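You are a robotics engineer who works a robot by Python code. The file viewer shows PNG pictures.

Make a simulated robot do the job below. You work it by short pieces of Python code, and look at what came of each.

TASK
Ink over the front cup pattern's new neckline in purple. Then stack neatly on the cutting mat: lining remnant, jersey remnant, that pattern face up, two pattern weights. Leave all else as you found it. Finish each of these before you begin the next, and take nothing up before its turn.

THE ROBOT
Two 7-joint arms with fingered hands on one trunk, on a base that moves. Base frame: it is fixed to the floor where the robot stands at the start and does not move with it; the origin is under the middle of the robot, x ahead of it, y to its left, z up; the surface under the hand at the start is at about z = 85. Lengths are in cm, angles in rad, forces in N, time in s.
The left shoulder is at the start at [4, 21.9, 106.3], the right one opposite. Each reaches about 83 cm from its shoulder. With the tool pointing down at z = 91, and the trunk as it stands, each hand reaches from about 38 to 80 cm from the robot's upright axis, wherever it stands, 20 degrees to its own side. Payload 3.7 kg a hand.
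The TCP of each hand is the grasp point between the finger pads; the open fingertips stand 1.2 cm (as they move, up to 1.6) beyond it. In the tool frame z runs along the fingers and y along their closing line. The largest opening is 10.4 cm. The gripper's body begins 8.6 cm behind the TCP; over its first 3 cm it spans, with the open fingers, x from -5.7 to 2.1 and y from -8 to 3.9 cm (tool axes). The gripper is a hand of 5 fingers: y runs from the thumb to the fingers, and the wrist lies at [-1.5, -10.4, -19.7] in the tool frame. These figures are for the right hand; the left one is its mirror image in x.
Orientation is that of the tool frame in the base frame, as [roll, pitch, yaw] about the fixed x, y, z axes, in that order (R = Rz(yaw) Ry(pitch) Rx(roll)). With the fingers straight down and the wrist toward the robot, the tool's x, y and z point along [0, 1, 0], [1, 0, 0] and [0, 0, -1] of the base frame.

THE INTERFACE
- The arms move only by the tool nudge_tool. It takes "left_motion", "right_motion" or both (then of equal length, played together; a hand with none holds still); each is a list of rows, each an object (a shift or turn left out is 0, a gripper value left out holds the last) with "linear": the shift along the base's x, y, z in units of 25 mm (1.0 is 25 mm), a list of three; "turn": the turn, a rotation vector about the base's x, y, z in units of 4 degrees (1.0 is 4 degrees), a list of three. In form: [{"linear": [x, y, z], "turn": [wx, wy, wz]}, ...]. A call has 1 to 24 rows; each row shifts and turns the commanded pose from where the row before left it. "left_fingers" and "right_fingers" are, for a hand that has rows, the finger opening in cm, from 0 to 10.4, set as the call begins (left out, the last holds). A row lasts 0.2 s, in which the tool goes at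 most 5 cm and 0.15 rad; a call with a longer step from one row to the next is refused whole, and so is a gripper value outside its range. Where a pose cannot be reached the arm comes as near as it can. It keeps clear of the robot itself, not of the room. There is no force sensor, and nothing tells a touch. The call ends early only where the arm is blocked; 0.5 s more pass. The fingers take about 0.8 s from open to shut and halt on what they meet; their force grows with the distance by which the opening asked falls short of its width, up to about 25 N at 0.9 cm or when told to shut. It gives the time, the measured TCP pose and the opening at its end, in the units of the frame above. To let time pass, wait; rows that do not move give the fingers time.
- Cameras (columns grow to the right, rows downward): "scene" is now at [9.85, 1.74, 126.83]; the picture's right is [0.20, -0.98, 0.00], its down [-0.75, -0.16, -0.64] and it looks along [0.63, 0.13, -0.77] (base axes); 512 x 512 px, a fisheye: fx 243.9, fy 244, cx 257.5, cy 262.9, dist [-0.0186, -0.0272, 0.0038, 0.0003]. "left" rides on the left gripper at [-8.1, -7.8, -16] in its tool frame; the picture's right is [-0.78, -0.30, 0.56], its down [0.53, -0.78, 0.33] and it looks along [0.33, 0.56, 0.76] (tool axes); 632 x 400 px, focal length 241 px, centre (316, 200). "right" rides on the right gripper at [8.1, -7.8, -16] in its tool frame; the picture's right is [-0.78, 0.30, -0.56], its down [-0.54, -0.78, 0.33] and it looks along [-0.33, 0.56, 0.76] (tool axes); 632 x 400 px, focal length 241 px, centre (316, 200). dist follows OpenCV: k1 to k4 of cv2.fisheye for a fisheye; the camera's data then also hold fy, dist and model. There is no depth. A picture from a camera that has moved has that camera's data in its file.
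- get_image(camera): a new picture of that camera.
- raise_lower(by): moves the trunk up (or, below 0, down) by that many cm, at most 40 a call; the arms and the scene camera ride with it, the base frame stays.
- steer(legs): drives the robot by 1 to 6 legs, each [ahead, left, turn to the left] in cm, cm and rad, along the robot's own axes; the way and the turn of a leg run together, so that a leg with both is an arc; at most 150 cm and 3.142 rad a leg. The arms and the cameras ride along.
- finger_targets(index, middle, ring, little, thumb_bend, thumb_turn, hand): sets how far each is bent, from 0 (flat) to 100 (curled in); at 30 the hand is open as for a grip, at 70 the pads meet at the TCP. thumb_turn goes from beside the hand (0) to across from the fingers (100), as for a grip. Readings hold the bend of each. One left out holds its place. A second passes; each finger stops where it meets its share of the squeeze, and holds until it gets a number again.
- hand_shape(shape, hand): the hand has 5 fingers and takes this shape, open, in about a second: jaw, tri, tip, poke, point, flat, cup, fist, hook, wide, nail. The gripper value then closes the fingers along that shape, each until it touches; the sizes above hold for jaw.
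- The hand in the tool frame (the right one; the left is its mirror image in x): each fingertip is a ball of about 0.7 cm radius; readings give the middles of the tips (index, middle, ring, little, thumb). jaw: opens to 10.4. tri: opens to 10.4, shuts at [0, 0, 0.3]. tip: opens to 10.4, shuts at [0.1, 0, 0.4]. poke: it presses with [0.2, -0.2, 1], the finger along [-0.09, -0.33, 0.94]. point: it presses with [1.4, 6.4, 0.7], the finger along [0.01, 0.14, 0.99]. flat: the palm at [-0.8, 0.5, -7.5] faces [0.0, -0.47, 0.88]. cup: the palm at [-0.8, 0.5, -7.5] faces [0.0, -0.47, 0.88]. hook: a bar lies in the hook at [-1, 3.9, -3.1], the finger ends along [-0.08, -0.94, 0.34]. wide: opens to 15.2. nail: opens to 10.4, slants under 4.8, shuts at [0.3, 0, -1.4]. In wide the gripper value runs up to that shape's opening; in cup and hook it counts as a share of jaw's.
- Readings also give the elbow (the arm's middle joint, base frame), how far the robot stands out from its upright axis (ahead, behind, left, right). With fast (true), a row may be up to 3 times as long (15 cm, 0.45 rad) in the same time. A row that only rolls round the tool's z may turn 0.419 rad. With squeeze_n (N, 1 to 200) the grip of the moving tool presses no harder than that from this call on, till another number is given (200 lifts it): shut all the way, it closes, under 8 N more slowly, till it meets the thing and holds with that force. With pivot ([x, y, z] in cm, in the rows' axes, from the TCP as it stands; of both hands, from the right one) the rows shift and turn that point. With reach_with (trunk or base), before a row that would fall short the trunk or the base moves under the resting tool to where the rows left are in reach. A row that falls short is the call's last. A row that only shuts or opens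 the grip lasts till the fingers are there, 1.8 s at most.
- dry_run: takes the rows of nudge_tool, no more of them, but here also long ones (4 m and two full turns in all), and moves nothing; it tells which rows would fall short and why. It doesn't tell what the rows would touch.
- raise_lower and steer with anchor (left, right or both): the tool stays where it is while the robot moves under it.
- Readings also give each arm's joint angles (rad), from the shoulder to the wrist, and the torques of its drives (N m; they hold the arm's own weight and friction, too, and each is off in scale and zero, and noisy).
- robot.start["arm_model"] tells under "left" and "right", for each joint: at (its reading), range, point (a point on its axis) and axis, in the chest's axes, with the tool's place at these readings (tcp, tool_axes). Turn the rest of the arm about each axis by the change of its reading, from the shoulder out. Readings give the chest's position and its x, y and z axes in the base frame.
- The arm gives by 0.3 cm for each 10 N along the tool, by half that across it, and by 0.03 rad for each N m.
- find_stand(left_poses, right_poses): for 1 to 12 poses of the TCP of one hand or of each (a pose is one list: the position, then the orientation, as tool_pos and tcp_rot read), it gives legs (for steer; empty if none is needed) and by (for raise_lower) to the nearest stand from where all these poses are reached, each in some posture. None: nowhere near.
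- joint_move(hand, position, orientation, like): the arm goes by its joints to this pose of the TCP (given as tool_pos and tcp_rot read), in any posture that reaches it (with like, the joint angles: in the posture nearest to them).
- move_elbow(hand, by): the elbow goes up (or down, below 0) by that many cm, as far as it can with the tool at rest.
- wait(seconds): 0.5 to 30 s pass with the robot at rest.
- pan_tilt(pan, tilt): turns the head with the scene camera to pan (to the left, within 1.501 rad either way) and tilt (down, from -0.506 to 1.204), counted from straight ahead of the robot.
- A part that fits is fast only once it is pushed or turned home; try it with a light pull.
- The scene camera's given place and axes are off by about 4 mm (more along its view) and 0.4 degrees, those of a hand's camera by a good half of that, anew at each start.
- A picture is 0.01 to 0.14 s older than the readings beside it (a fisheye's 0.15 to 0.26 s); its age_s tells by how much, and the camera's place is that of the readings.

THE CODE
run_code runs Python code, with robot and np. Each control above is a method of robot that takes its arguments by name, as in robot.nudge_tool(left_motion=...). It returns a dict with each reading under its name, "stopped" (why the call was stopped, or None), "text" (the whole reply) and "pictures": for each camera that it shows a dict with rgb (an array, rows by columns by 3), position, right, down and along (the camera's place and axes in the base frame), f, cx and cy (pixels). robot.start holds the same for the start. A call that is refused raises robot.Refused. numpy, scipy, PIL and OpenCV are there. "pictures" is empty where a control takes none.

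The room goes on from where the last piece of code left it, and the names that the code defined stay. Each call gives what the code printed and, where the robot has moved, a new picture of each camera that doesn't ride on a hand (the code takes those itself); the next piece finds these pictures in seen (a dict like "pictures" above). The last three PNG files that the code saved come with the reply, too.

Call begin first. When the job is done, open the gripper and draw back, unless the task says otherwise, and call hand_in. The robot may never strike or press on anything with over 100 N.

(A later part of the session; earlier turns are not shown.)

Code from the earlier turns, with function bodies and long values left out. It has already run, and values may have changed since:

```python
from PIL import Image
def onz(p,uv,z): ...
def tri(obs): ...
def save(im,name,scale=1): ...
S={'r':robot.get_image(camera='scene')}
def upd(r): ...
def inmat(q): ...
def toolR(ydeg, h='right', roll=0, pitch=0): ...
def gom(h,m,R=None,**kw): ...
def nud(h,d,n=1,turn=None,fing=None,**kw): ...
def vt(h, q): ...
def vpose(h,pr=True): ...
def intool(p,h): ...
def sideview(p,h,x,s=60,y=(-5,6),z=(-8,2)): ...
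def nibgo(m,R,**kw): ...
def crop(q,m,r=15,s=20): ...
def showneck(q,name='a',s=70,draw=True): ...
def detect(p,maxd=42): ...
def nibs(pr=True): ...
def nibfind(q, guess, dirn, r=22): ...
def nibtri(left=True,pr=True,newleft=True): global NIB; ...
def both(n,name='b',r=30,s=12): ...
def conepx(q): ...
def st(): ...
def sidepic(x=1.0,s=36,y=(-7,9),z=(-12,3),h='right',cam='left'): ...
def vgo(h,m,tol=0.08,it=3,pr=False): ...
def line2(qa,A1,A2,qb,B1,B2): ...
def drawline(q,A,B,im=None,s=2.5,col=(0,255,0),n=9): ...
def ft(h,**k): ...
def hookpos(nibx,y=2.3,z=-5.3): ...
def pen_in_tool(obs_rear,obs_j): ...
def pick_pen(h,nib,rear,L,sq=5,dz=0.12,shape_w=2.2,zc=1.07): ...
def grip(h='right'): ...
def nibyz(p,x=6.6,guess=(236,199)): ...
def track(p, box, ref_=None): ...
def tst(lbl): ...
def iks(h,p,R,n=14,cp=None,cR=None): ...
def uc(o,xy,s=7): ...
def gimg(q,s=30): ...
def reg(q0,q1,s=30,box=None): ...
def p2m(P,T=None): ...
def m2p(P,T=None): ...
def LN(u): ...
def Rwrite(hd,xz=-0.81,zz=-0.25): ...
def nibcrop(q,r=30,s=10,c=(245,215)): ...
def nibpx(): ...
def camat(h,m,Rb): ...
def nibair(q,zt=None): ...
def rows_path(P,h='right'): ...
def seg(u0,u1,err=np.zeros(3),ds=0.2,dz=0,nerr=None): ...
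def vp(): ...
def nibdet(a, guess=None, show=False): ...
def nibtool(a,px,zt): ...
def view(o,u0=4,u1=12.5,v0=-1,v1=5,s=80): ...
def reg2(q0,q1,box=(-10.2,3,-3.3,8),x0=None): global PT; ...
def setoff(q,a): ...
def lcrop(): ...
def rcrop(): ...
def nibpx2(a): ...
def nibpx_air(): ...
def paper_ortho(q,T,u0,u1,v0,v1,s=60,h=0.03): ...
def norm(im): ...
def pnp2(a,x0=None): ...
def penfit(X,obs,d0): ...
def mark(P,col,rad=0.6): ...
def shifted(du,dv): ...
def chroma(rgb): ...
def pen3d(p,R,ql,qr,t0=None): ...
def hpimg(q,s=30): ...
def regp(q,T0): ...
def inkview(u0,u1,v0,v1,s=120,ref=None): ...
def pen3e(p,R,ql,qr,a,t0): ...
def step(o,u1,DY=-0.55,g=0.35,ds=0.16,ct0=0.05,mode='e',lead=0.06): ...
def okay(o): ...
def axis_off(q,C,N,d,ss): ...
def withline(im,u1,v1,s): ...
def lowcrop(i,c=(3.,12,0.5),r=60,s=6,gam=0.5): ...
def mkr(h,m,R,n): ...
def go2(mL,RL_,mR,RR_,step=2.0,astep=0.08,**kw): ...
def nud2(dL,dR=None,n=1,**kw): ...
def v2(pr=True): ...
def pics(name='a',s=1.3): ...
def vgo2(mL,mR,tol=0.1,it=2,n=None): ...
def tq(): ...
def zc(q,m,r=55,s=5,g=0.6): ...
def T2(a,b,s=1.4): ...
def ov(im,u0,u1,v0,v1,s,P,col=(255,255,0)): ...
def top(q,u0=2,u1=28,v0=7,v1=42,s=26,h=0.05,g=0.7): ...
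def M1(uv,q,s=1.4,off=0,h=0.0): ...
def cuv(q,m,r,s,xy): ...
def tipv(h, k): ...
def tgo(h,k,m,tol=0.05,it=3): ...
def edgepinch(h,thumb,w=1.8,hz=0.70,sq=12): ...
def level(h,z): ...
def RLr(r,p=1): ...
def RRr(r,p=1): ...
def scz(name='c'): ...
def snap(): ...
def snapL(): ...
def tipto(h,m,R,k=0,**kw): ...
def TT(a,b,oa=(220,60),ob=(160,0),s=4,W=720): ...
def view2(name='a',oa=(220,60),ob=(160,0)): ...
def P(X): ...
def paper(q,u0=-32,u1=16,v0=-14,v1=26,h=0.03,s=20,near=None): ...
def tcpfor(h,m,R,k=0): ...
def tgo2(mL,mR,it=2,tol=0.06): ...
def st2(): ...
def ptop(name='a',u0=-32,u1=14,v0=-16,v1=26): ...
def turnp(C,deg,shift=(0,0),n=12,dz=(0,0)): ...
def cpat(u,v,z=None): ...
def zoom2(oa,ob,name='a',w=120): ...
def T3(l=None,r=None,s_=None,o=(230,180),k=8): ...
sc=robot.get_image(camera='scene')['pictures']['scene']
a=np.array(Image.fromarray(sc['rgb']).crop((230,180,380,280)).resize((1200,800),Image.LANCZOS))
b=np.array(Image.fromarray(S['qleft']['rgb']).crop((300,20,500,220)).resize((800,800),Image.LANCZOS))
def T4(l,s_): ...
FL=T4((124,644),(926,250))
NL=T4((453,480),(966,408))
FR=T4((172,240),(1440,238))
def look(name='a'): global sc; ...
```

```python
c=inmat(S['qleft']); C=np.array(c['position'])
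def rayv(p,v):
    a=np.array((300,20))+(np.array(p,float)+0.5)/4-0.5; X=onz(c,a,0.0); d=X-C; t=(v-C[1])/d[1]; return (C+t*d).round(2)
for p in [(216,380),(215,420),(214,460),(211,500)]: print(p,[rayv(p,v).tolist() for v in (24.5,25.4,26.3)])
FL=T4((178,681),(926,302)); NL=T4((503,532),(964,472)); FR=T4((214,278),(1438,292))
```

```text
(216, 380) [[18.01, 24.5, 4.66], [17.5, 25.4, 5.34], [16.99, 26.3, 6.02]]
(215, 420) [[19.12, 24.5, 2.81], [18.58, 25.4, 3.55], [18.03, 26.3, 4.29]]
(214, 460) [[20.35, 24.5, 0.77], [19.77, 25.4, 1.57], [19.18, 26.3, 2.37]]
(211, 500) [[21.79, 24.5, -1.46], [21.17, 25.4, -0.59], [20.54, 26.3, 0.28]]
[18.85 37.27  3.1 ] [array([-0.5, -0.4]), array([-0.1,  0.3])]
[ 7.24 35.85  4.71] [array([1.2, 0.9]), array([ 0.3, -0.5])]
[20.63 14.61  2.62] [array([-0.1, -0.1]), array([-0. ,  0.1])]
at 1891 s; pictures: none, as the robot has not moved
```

```python
ax=np.array([-np.sin(np.radians(5)),np.cos(np.radians(5)),0])
nud('right',[0.2,-0.05,-0.15],n=4,turn=ax*4); vpose('right'); print([tipv('right',k).round(2).tolist() for k in (0,1,4)])
nud('right',[0.1,0,0.1],n=6,fing=0.7,squeeze_n=6); print(grip())
look(); save(S['qright']['rgb'],'b',1.6); print([tipv('right',k).round(2).tolist() for k in (0,1,4)])
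```

```text
vis [10.063 24.653  2.159] n 73 read [10.01 24.62  2.06] rot [-0.07  0.12 -0.06]
[[10.33, 25.53, 1.95], [10.6, 23.88, 1.93], [9.79, 24.56, 1.28]]
(0.95, [[0.86, 1.16, 0.35], [-0.89, 1.06, 0.43], [0.01, -1.19, 0.14]])
left vis [13.22 48.89 12.95] read [13.21 49.09 12.96] n 183 w 9.62 q [1.288, 0.291, -0.857, 0.682, 1.527, -1.175, -0.922] elb h 27.7
right vis [10.23 24.71  2.27] read [10.25 24.61  2.23] n 70 w 0.95 q [0.829, 0.562, -1.265, 1.477, -0.487, -0.763, 1.607] elb h 16.7
[[11.26, 25.66, 2.77], [11.39, 23.92, 2.65], [9.43, 24.65, 1.39]]
at 1895 s; pictures: scene, a.png, b.png
```

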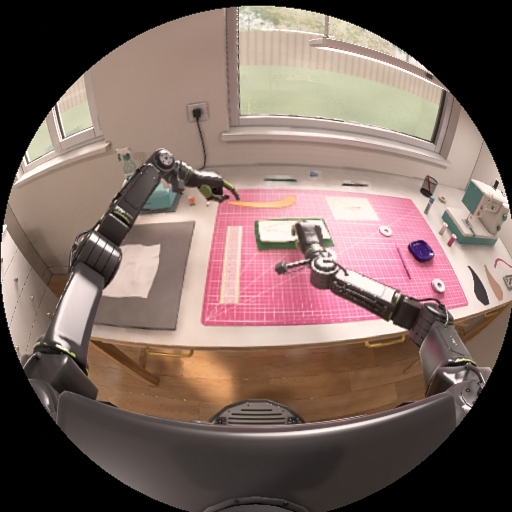

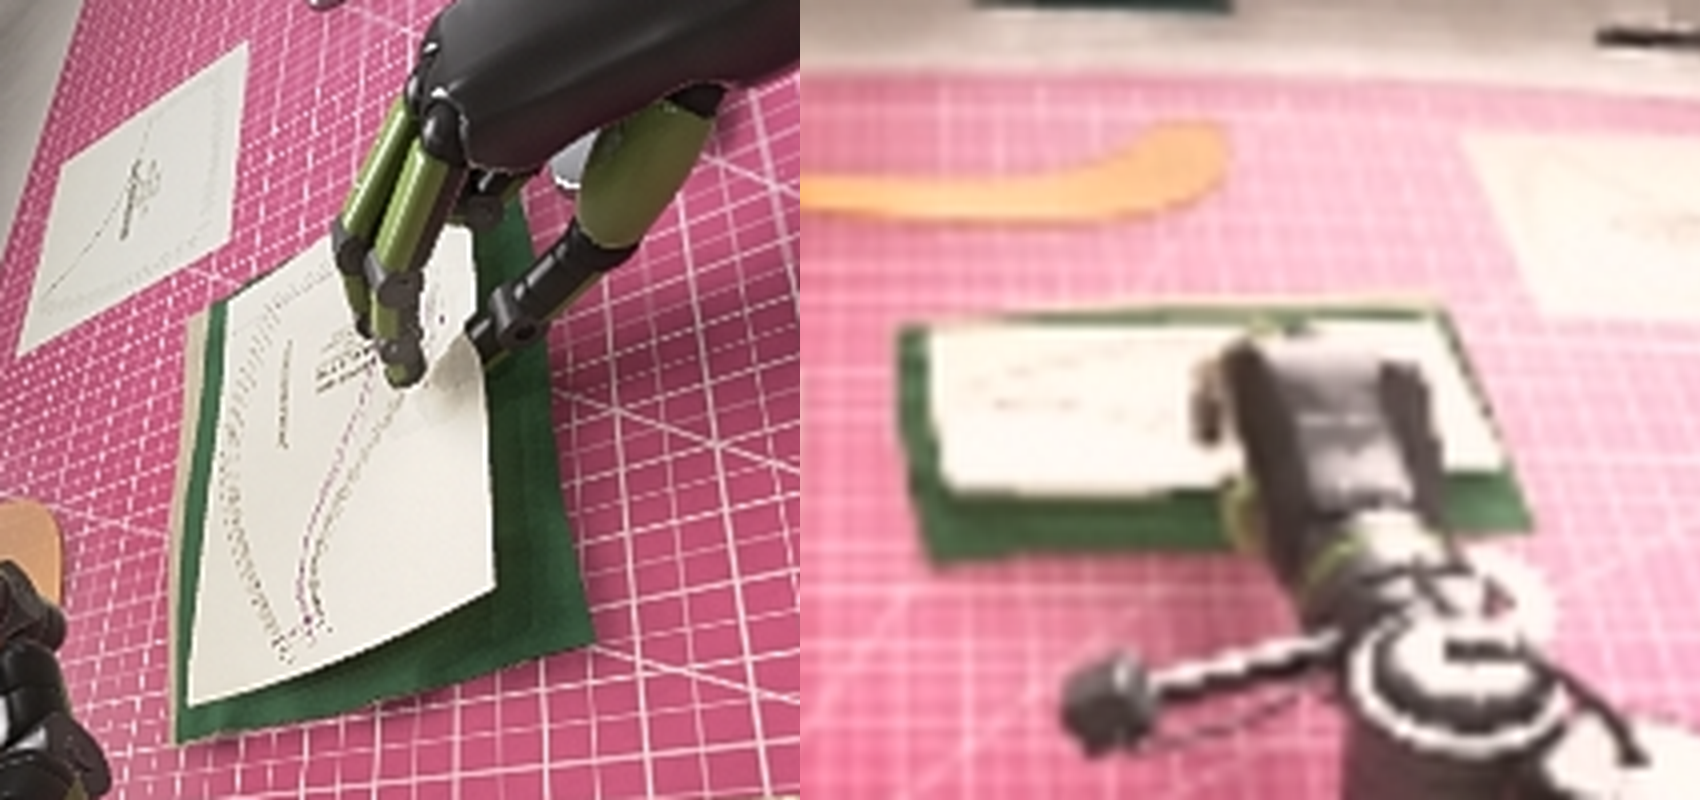

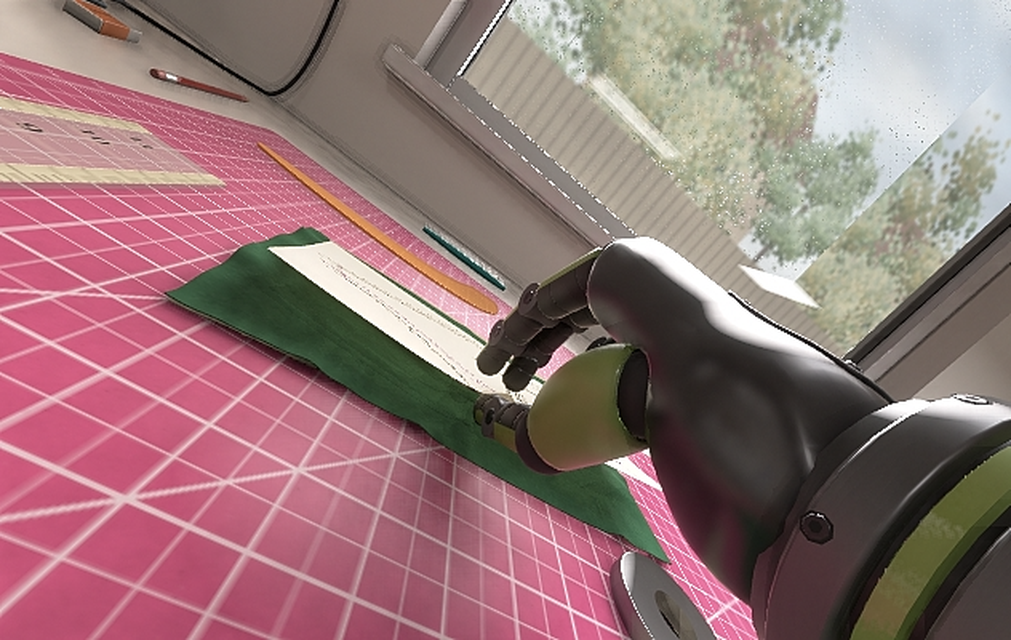

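```python
def L4(p,h=0.3): 
    X=onz(inmat(S['qleft']),np.array((300,20))+(np.array(p,float)+0.5)/4-0.5,h); print(X.round(2)); return X
FL=L4((188,706)); FR=L4((227,300)); print(np.linalg.norm(FL-FR),np.degrees(np.arctan2(-(FL-FR)[0],(FL-FR)[1])))
L4((177,742),0.15); L4((214,302),0.15)
X,e=tri([(inmat(S['qleft']),np.array((300,20))+(np.array((496,586),float)+0.5)/4-0.5),(inmat(S['qright']),(np.array((269,248.))+0.5)/1.6-0.5)]); print(X,e)
X,e=tri([(inmat(S['qleft']),np.array((300,20))+(np.array((188,706),float)+0.5)/4-0.5),(inmat(S['qright']),(np.array((331,241.))+0.5)/1.6-0.5)]); print(X,e)
```

```text
[20.14 36.64  0.3 ]
[21.38 13.22  0.3 ]
23.455419147264955 3.0246416841586896
[20.51 38.07  0.15]
[22.29 12.66  0.15]
[ 8.21302617 35.80144689  2.55320568] [array([-0.3, -0.3]), array([-0.9,  0.1])]
[20.14722603 36.63313262  0.3082082 ] [array([-0. , -0.1]), array([-0.1,  0. ])]
at 1895 s; pictures: none, as the robot has not moved
```

```python
nud('right',[-0.6,-0.05,-0.05],n=2)
look(); print([tipv('right',k).round(2).tolist() for k in (0,1,4)])
```

```text
left vis [13.2  48.88 12.96] read [13.2  49.08 12.98] n 183 w 9.62 q [1.288, 0.291, -0.857, 0.682, 1.527, -1.175, -0.922] elb h 27.7
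right vis [ 9.55 24.62  2.24] read [ 9.62 24.62  2.16] n 74 w 0.95 q [0.815, 0.574, -1.264, 1.506, -0.492, -0.775, 1.606] elb h 16.5
[[10.57, 25.57, 2.73], [10.7, 23.83, 2.61], [8.74, 24.56, 1.35]]
at 1895 s; pictures: scene, a.png
```

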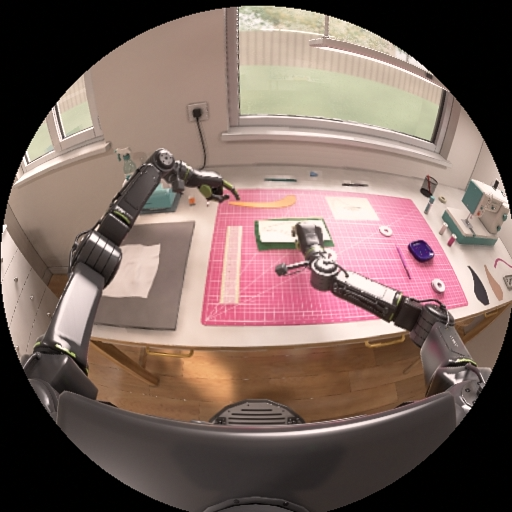

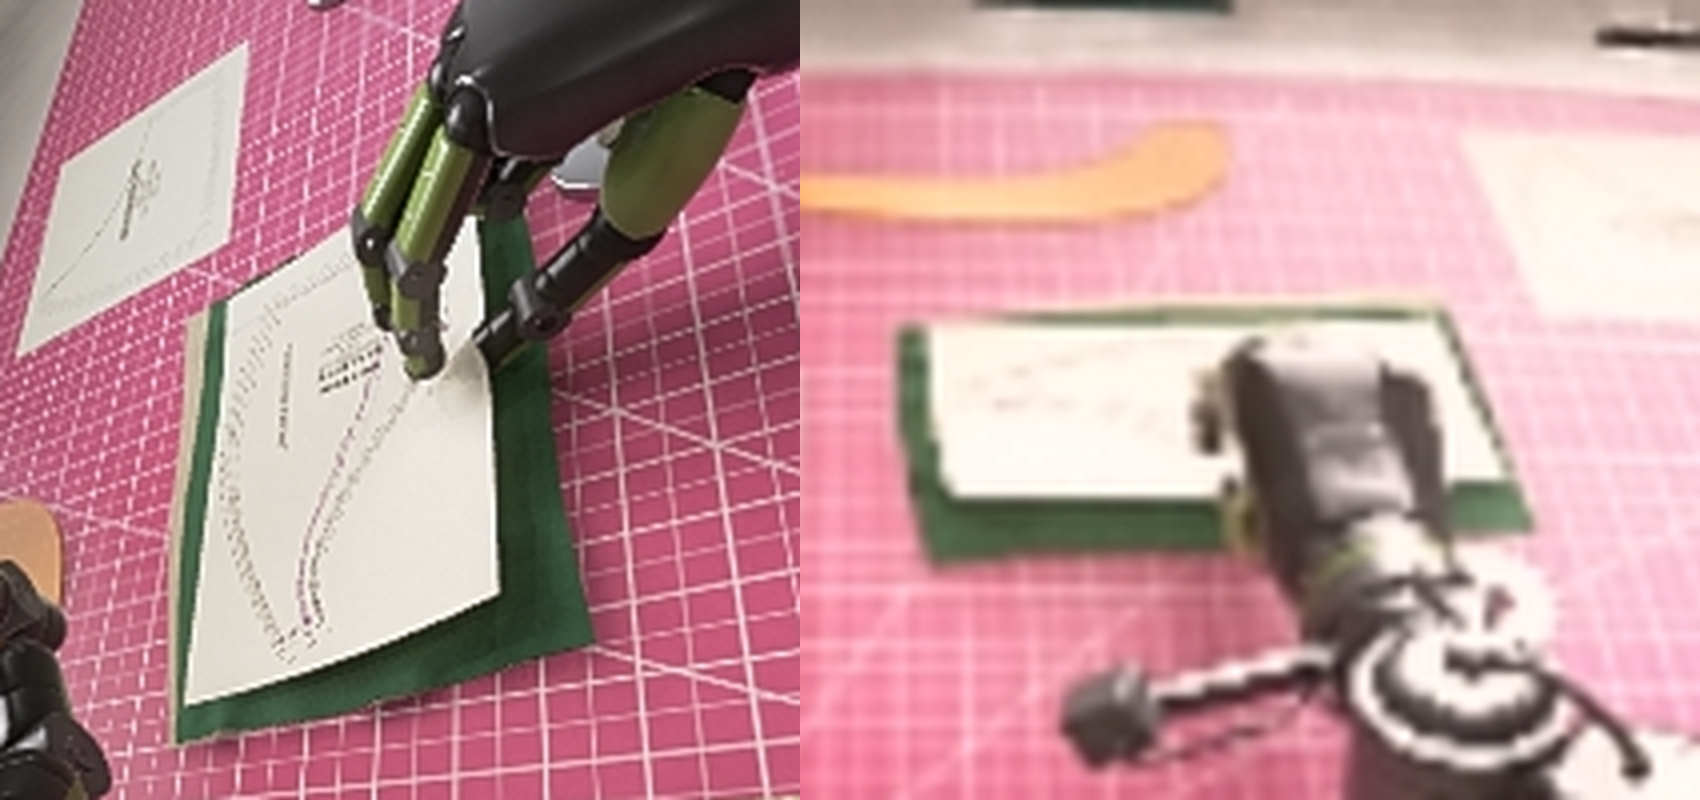

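```python
nud('right',[-2.2,-0.2,0],n=8)
look('a')
nud('right',[-2,-0.2,3],n=4); nud('right',[0,0,5],n=3)
look('b')
```

```text
left vis [13.21 48.88 12.96] read [13.2  49.09 12.97] n 182 w 9.62 q [1.288, 0.291, -0.857, 0.681, 1.527, -1.175, -0.923] elb h 27.7
right vis [ 7.43 24.54  2.26] read [ 7.37 24.51  2.3 ] n 88 w 0.95 q [0.778, 0.613, -1.257, 1.597, -0.503, -0.824, 1.595] elb h 16.4
left vis [13.2  48.86 12.97] read [13.19 49.07 12.98] n 185 w 9.62 q [1.29, 0.291, -0.857, 0.681, 1.527, -1.176, -0.922] elb h 27.7
right vis [ 5.47 24.1  10.24] read [ 5.49 24.05 10.09] n 123 w 0.95 q [0.894, 0.724, -1.255, 1.855, -0.276, -0.97, 1.442] elb h 19.8
at 1899 s; pictures: scene, a.png, b.png
```

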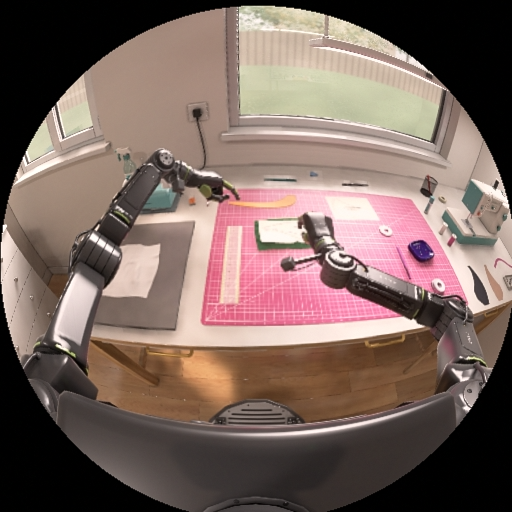

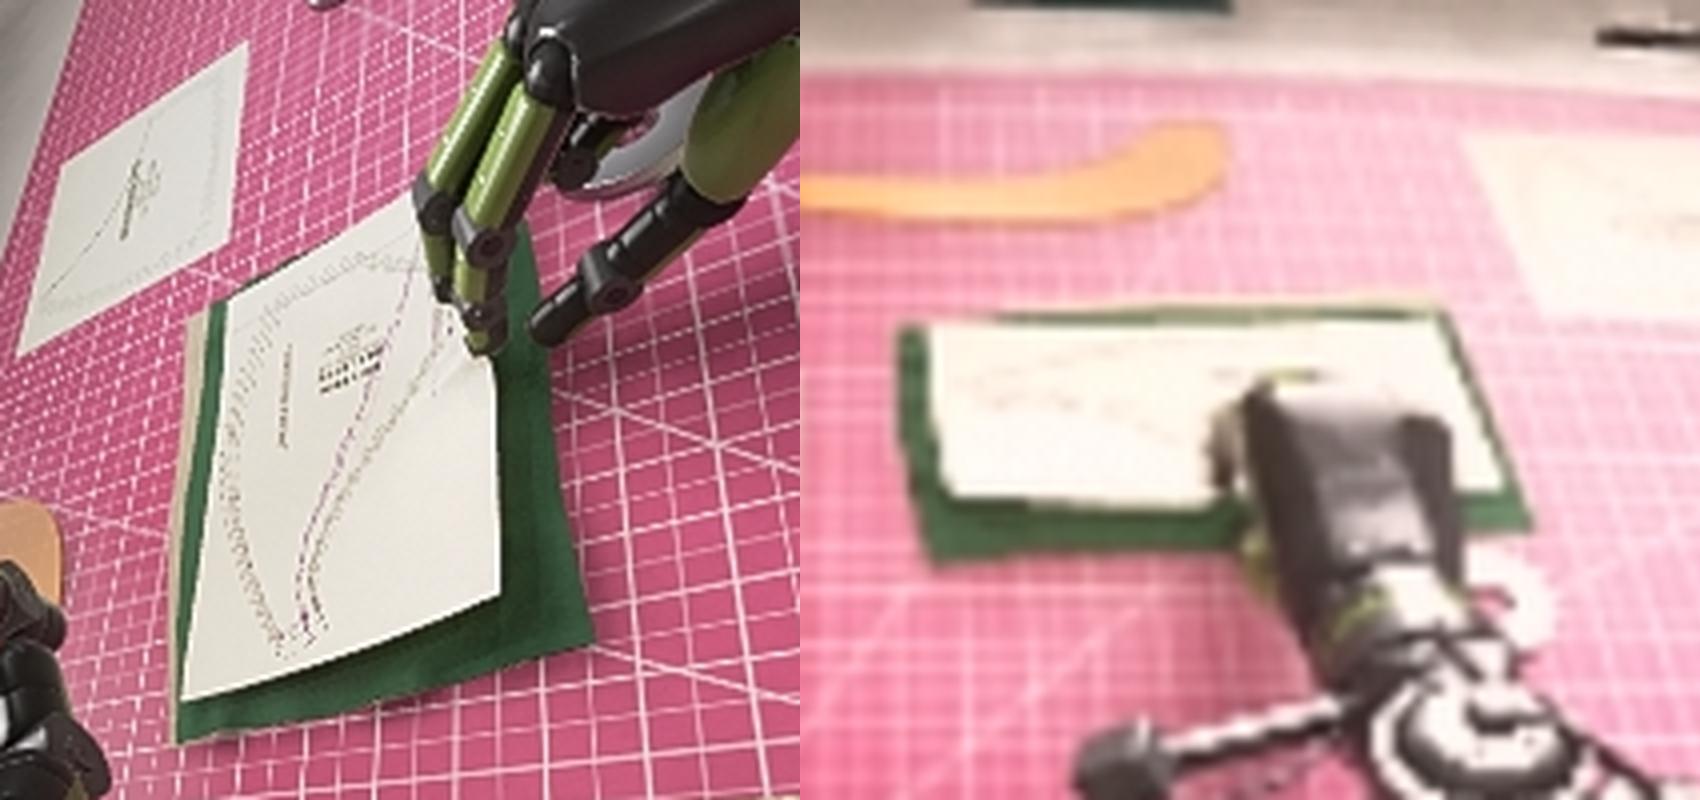

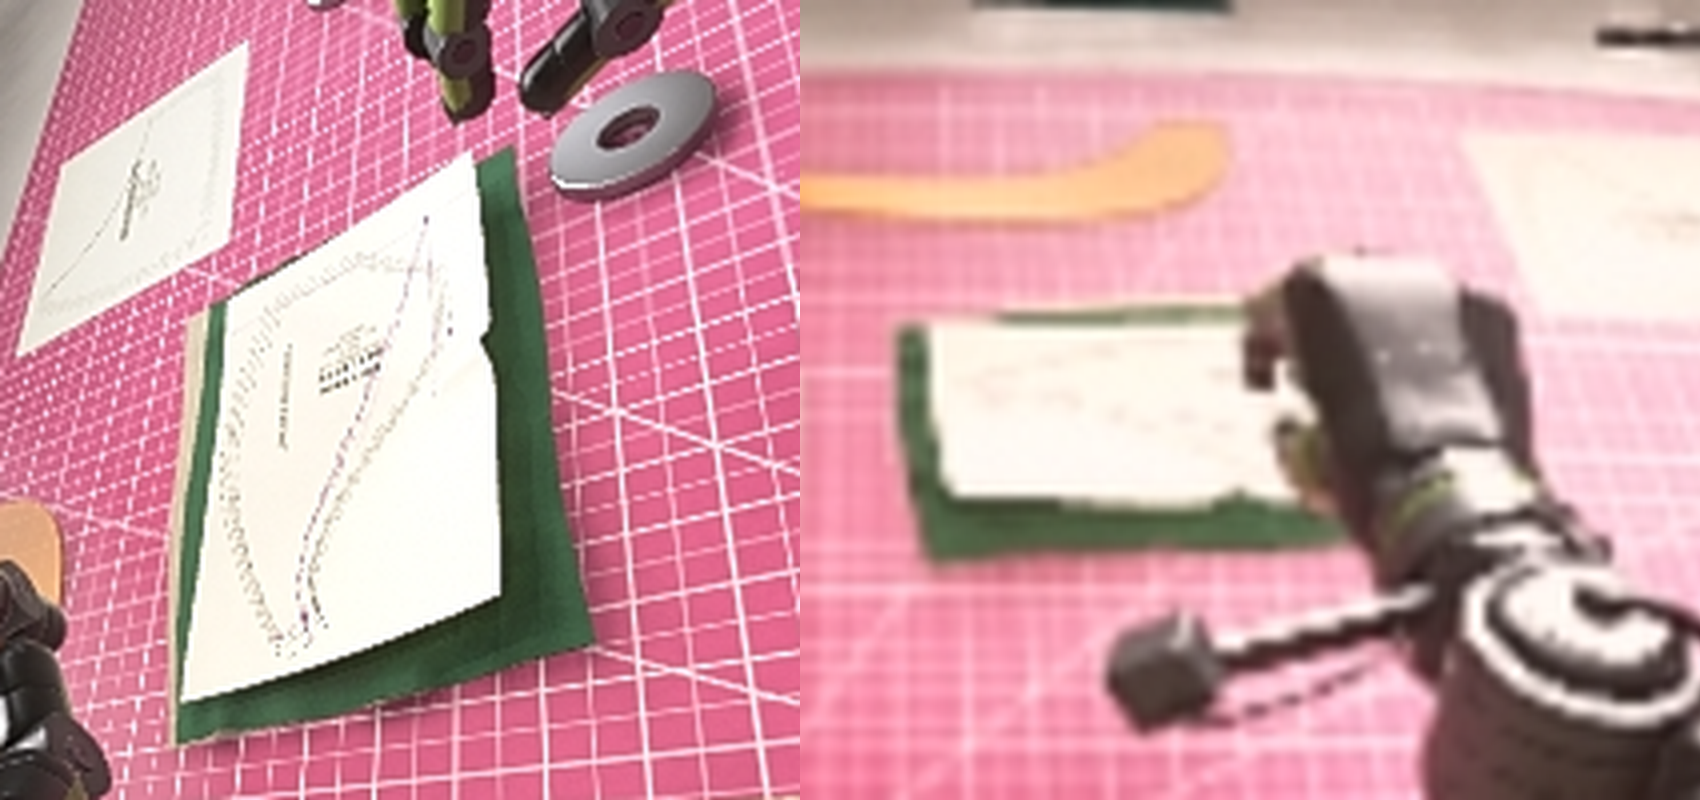

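```python
gom('right',[12,14,11],toolR(15,'right',0,20))
v2(); pics('b',1.4)
save(np.hstack([top(S['qright'],h=0.3,g=1),top(S['qleft'],h=0.3,g=1)]),'a',1)
```

```text
right [70.15, 26.72, 96.53] [2.794, 0.0, 1.625] w 0.95 q [1.377, 0.833, -1.555, 1.433, 0.871, -0.534, 0.709] elb [26.13, 15.26, 116.25] stop None
  err [-0.19  0.    0.09] 0.11
left vis [13.23 48.85 12.93] read [13.21 49.01 12.93] n 185 w 9.62 q [1.286, 0.291, -0.857, 0.682, 1.527, -1.173, -0.923] elb h 27.7
right vis [11.81 14.09 11.14] read [11.82 13.96 11.09] n 161 w 0.95 q [1.377, 0.833, -1.555, 1.433, 0.871, -0.534, 0.709] elb h 30.8
at 1901 s; pictures: scene, b.png, a.png
```

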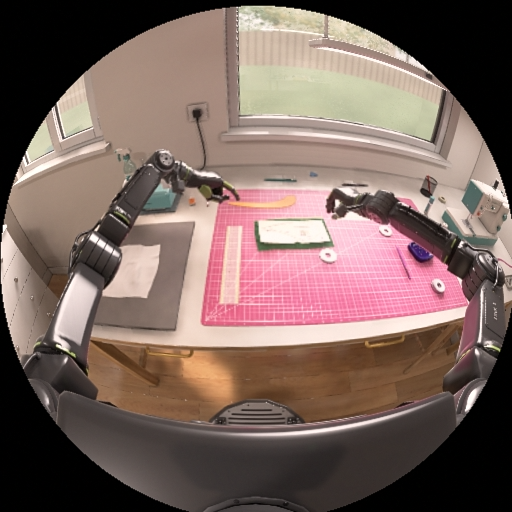

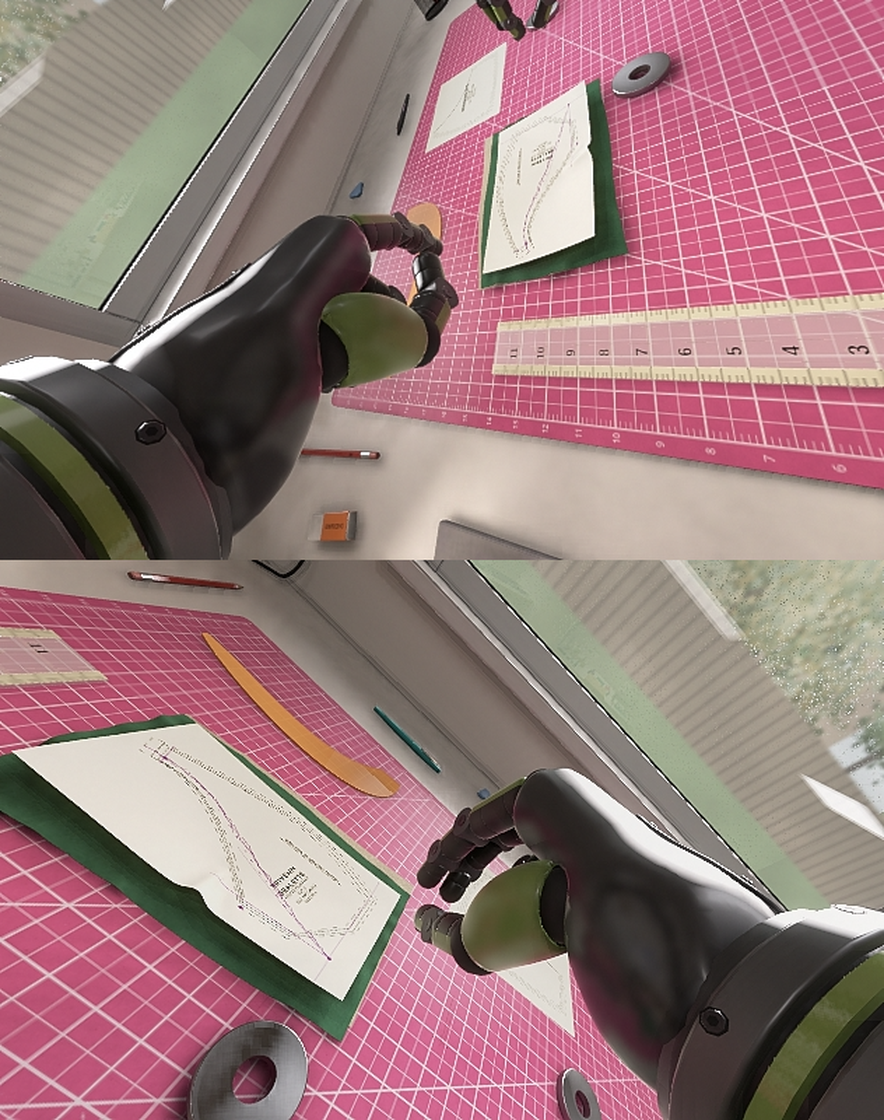

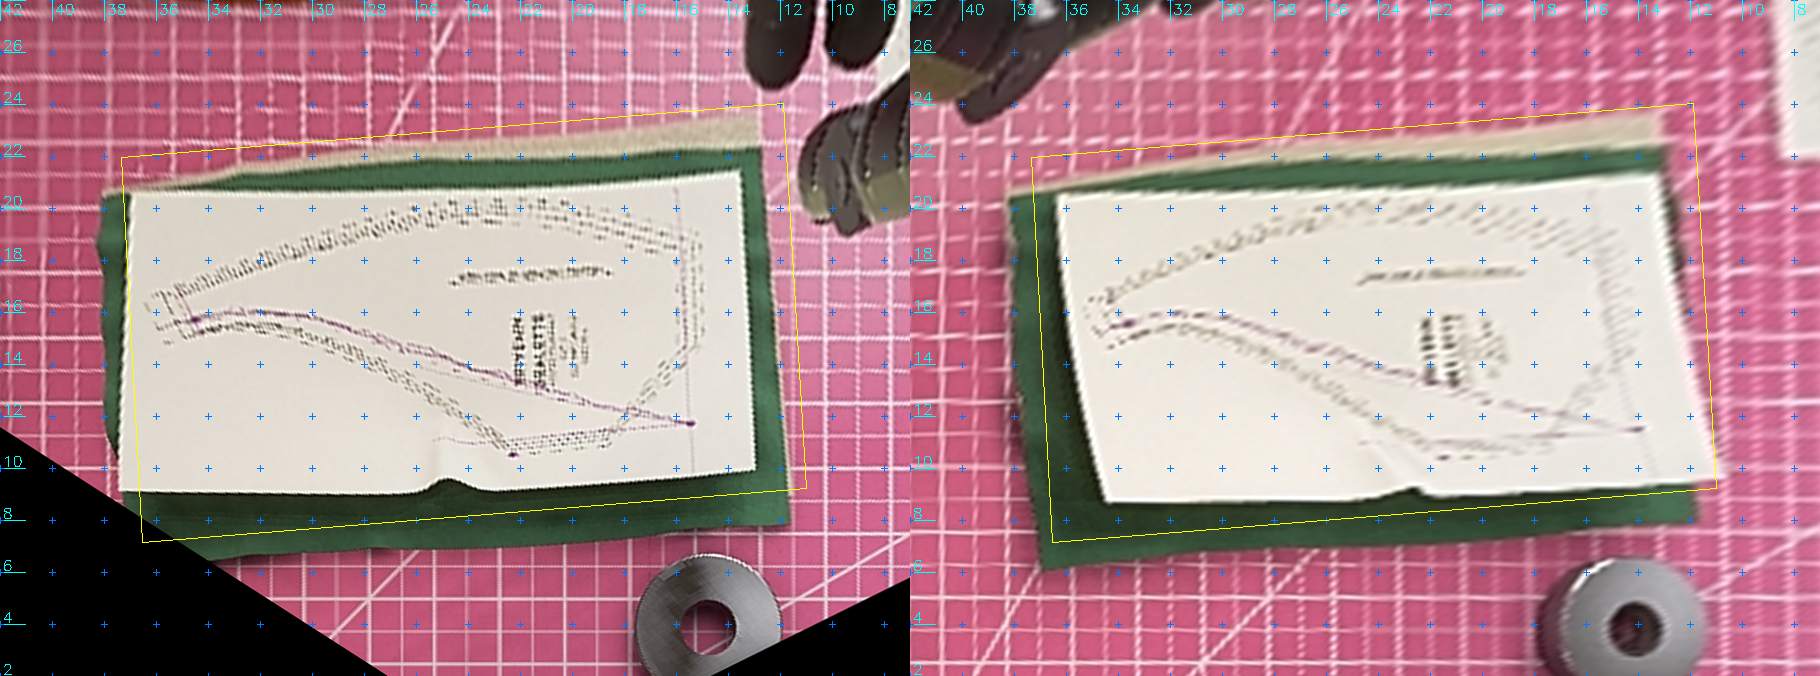

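```python
for a,b in [((594,238),(13,752)),((585,80),(342,1000)),((485,272),(194,725)),((498,135),(401,895))]: T2(a,b)
a=Image.fromarray(S['qleft']['rgb']).crop((390,80,450,140)).resize((720,720),Image.LANCZOS)
b=Image.fromarray(S['qright']['rgb']).crop((116,205,176,265)).resize((720,720),Image.LANCZOS)
save(np.hstack([np.array(a),np.array(b)]),'a',1)
```

```text
[ 8.3  35.96  1.96] [array([-0., -0.]), array([-0.1,  0. ])]
[ 9.07 13.38  1.89] [array([-0.2, -0. ]), array([-0.3,  0.3])]
[19.92 36.53  0.67] [array([0.3, 0.1]), array([ 0.4, -0.2])]
[21.56 13.52  0.22] [array([-0., -0.]), array([-0.,  0.])]
at 1901 s; pictures: a.png
```

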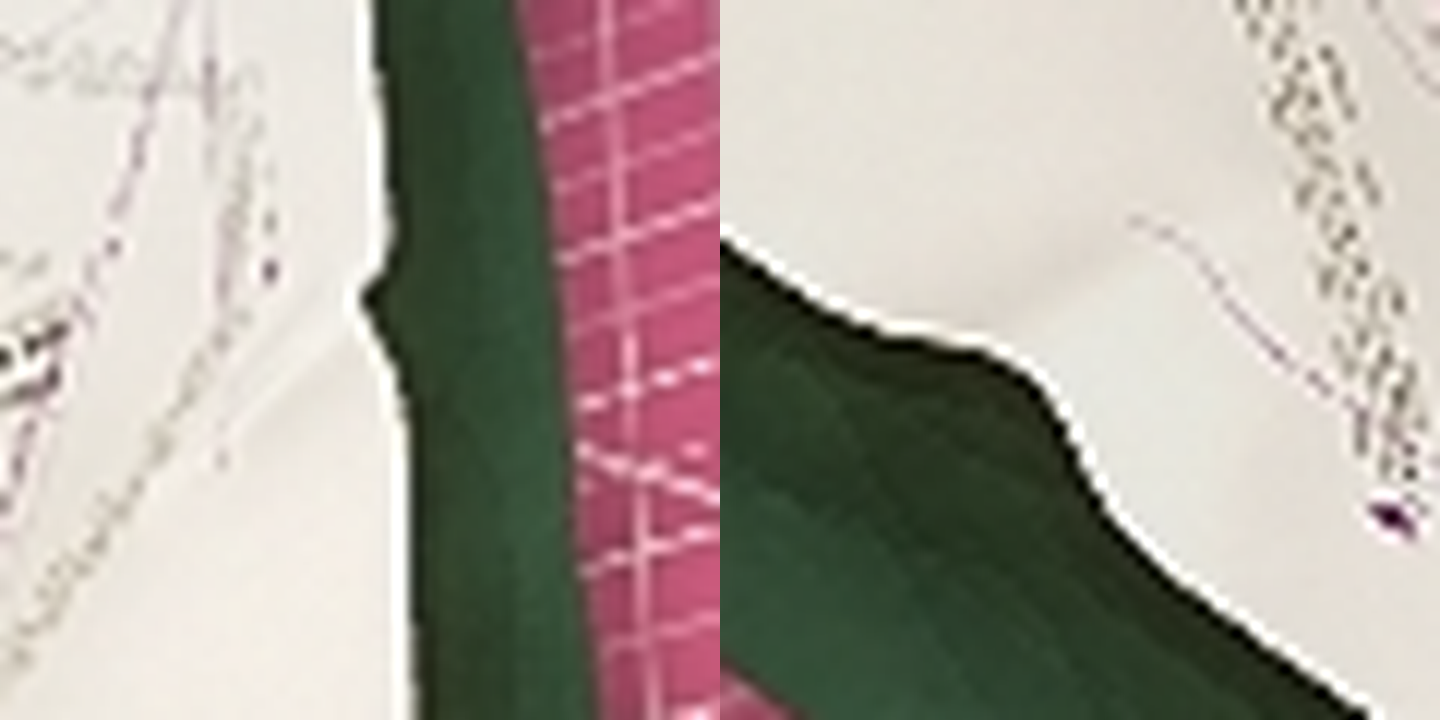

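```python
K=TT((358,298),(1025,372),oa=(390,80),ob=(116,205),s=12); TT((222,462),(1132,218),oa=(390,80),ob=(116,205),s=12); TT((270,270),(1392,518),oa=(390,80),ob=(116,205),s=12)
upd(robot.hand_shape(shape='point',hand='right'))
RK=toolR(20,'right',0,12)
tipto('right',[9.2,24.2,5],RK); vpose('right'); print(tipv('right',0),S['r']['right_fingertips'][0])
```

```text
[ 8.84 24.39  1.82] [array([0.1, 0. ]), array([ 0.1, -0.1])]
[10.77 25.21  0.82] [array([0.1, 0. ]), array([ 0.2, -0.1])]
[10.2  22.19  0.89] [array([0.1, 0. ]), array([ 0.1, -0.1])]
vis [ 3.901 20.974  3.437] n 262 read [ 4.06 20.87  3.4 ] rot [-0.13 -0.08 -0.11]
[ 9.12440303 24.29032089  4.685095  ] [1.33, 6.17, 0.03]
at 1905 s; pictures: scene
```

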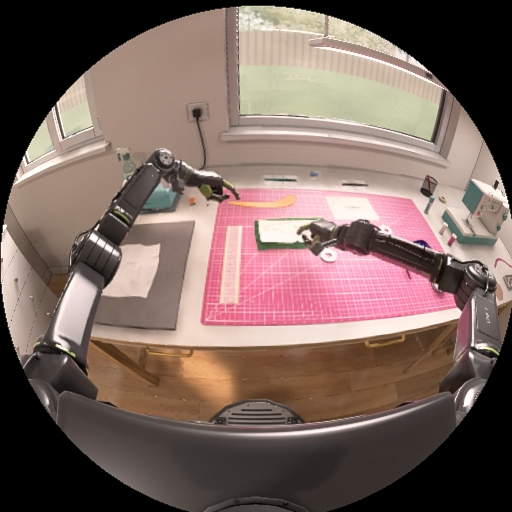

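```python
tgo('right',0,[9.15,24.45,2.9],it=2)
nud('right',[0,0,-1.2],n=6); look('a'); print(tipv('right',0))
tgo('right',0,[9.1,24.45,0.95],it=2)
for i in range(3):
    nud('right',[0,0,-0.14],n=2); vpose('right',False); print(tipv('right',0).round(2),S['r']['right_fingertips'][0],S['r']['right_joint torques'])
    if tipv('right',0)[2]<0.66: break
look('b')
```

```text
right tip 0 [ 9.15 24.48  2.93] others [[5.63, 23.68, 5.0]]
left vis [13.22 48.86 12.96] read [13.21 49.03 12.95] n 185 w 9.62 q [1.29, 0.291, -0.857, 0.684, 1.527, -1.176, -0.92] elb h 27.8
right vis [ 3.84 21.06  0.51] read [ 3.99 20.99  0.52] n 232 w 9.6 q [1.194, 0.785, -1.583, 1.597, 0.63, -0.614, 0.906] elb h 26.1
[ 9.05755911 24.37258696  1.76265165]
right tip 0 [ 9.13 24.45  0.93] others [[5.61, 23.64, 3.01]]
[ 9.05 24.4   0.84] [1.33, 6.17, 0.03] [10.74, 0.79, 6.1, -0.41, -0.61, 0.41, -0.03]
[ 9.14 24.56  0.65] [1.47, 6.27, 0.08] [11.07, 0.44, 5.82, -0.42, -0.73, 0.45, -0.15]
left vis [13.22 48.86 12.96] read [13.2  49.03 12.95] n 185 w 9.62 q [1.29, 0.291, -0.857, 0.684, 1.527, -1.176, -0.92] elb h 27.8
right vis [ 3.86 21.08 -0.57] read [ 4.09 20.87 -0.58] n 213 w 9.6 q [1.169, 0.775, -1.578, 1.576, 0.607, -0.599, 0.913] elb h 25.7
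at 1912 s; pictures: scene, a.png, b.png
```

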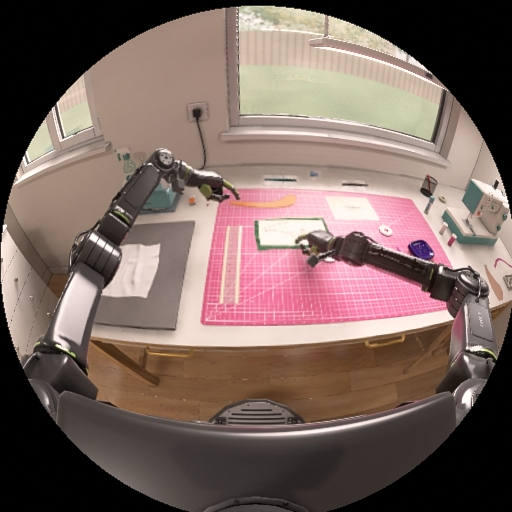

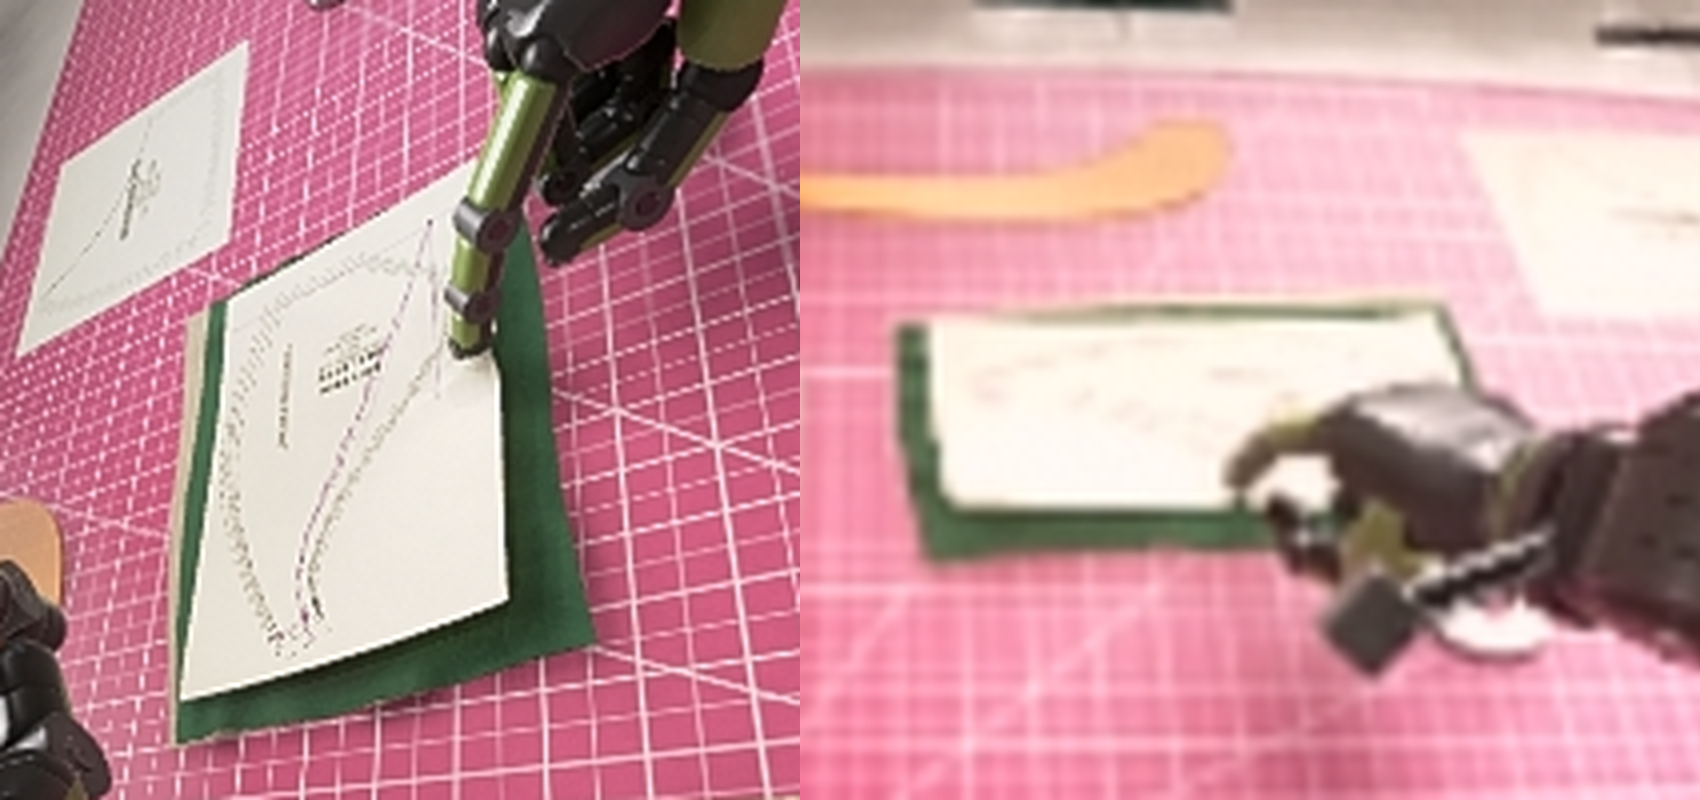

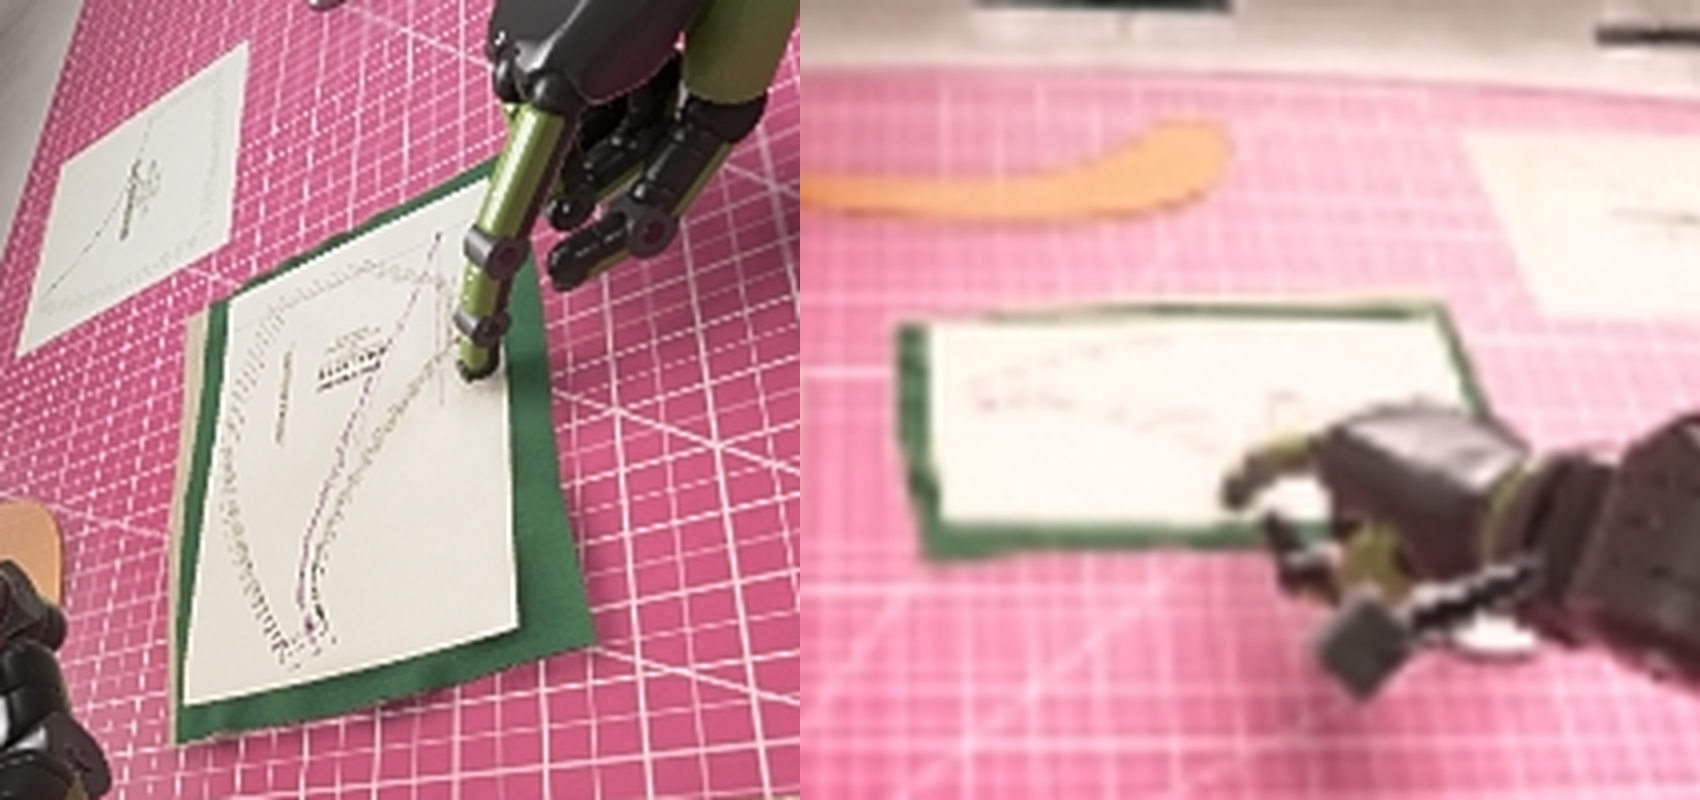

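```python
nud('right',[0,0,-0.12],n=2); upd(robot.wait(seconds=3)); vpose('right',False); print(tipv('right',0).round(2))
nud('right',[0,0,1.5],n=8); nud('right',[0,0,3],n=3)
look('a')
b=Image.fromarray(S['qright']['rgb']).crop((100,60,420,300)).resize((1280,960),Image.LANCZOS); b.save('b.png')
```

```text
[ 9.09 24.45  0.63]
left vis [13.21 48.85 12.96] read [13.2  49.03 12.96] n 185 w 9.62 q [1.29, 0.291, -0.857, 0.682, 1.527, -1.176, -0.92] elb h 27.8
right vis [ 3.73 21.09  3.88] read [ 3.87 21.04  4.01] n 268 w 0.0 q [1.25, 0.813, -1.564, 1.658, 0.707, -0.675, 0.866] elb h 27.7
at 1918 s; pictures: scene, a.png, b.png
```

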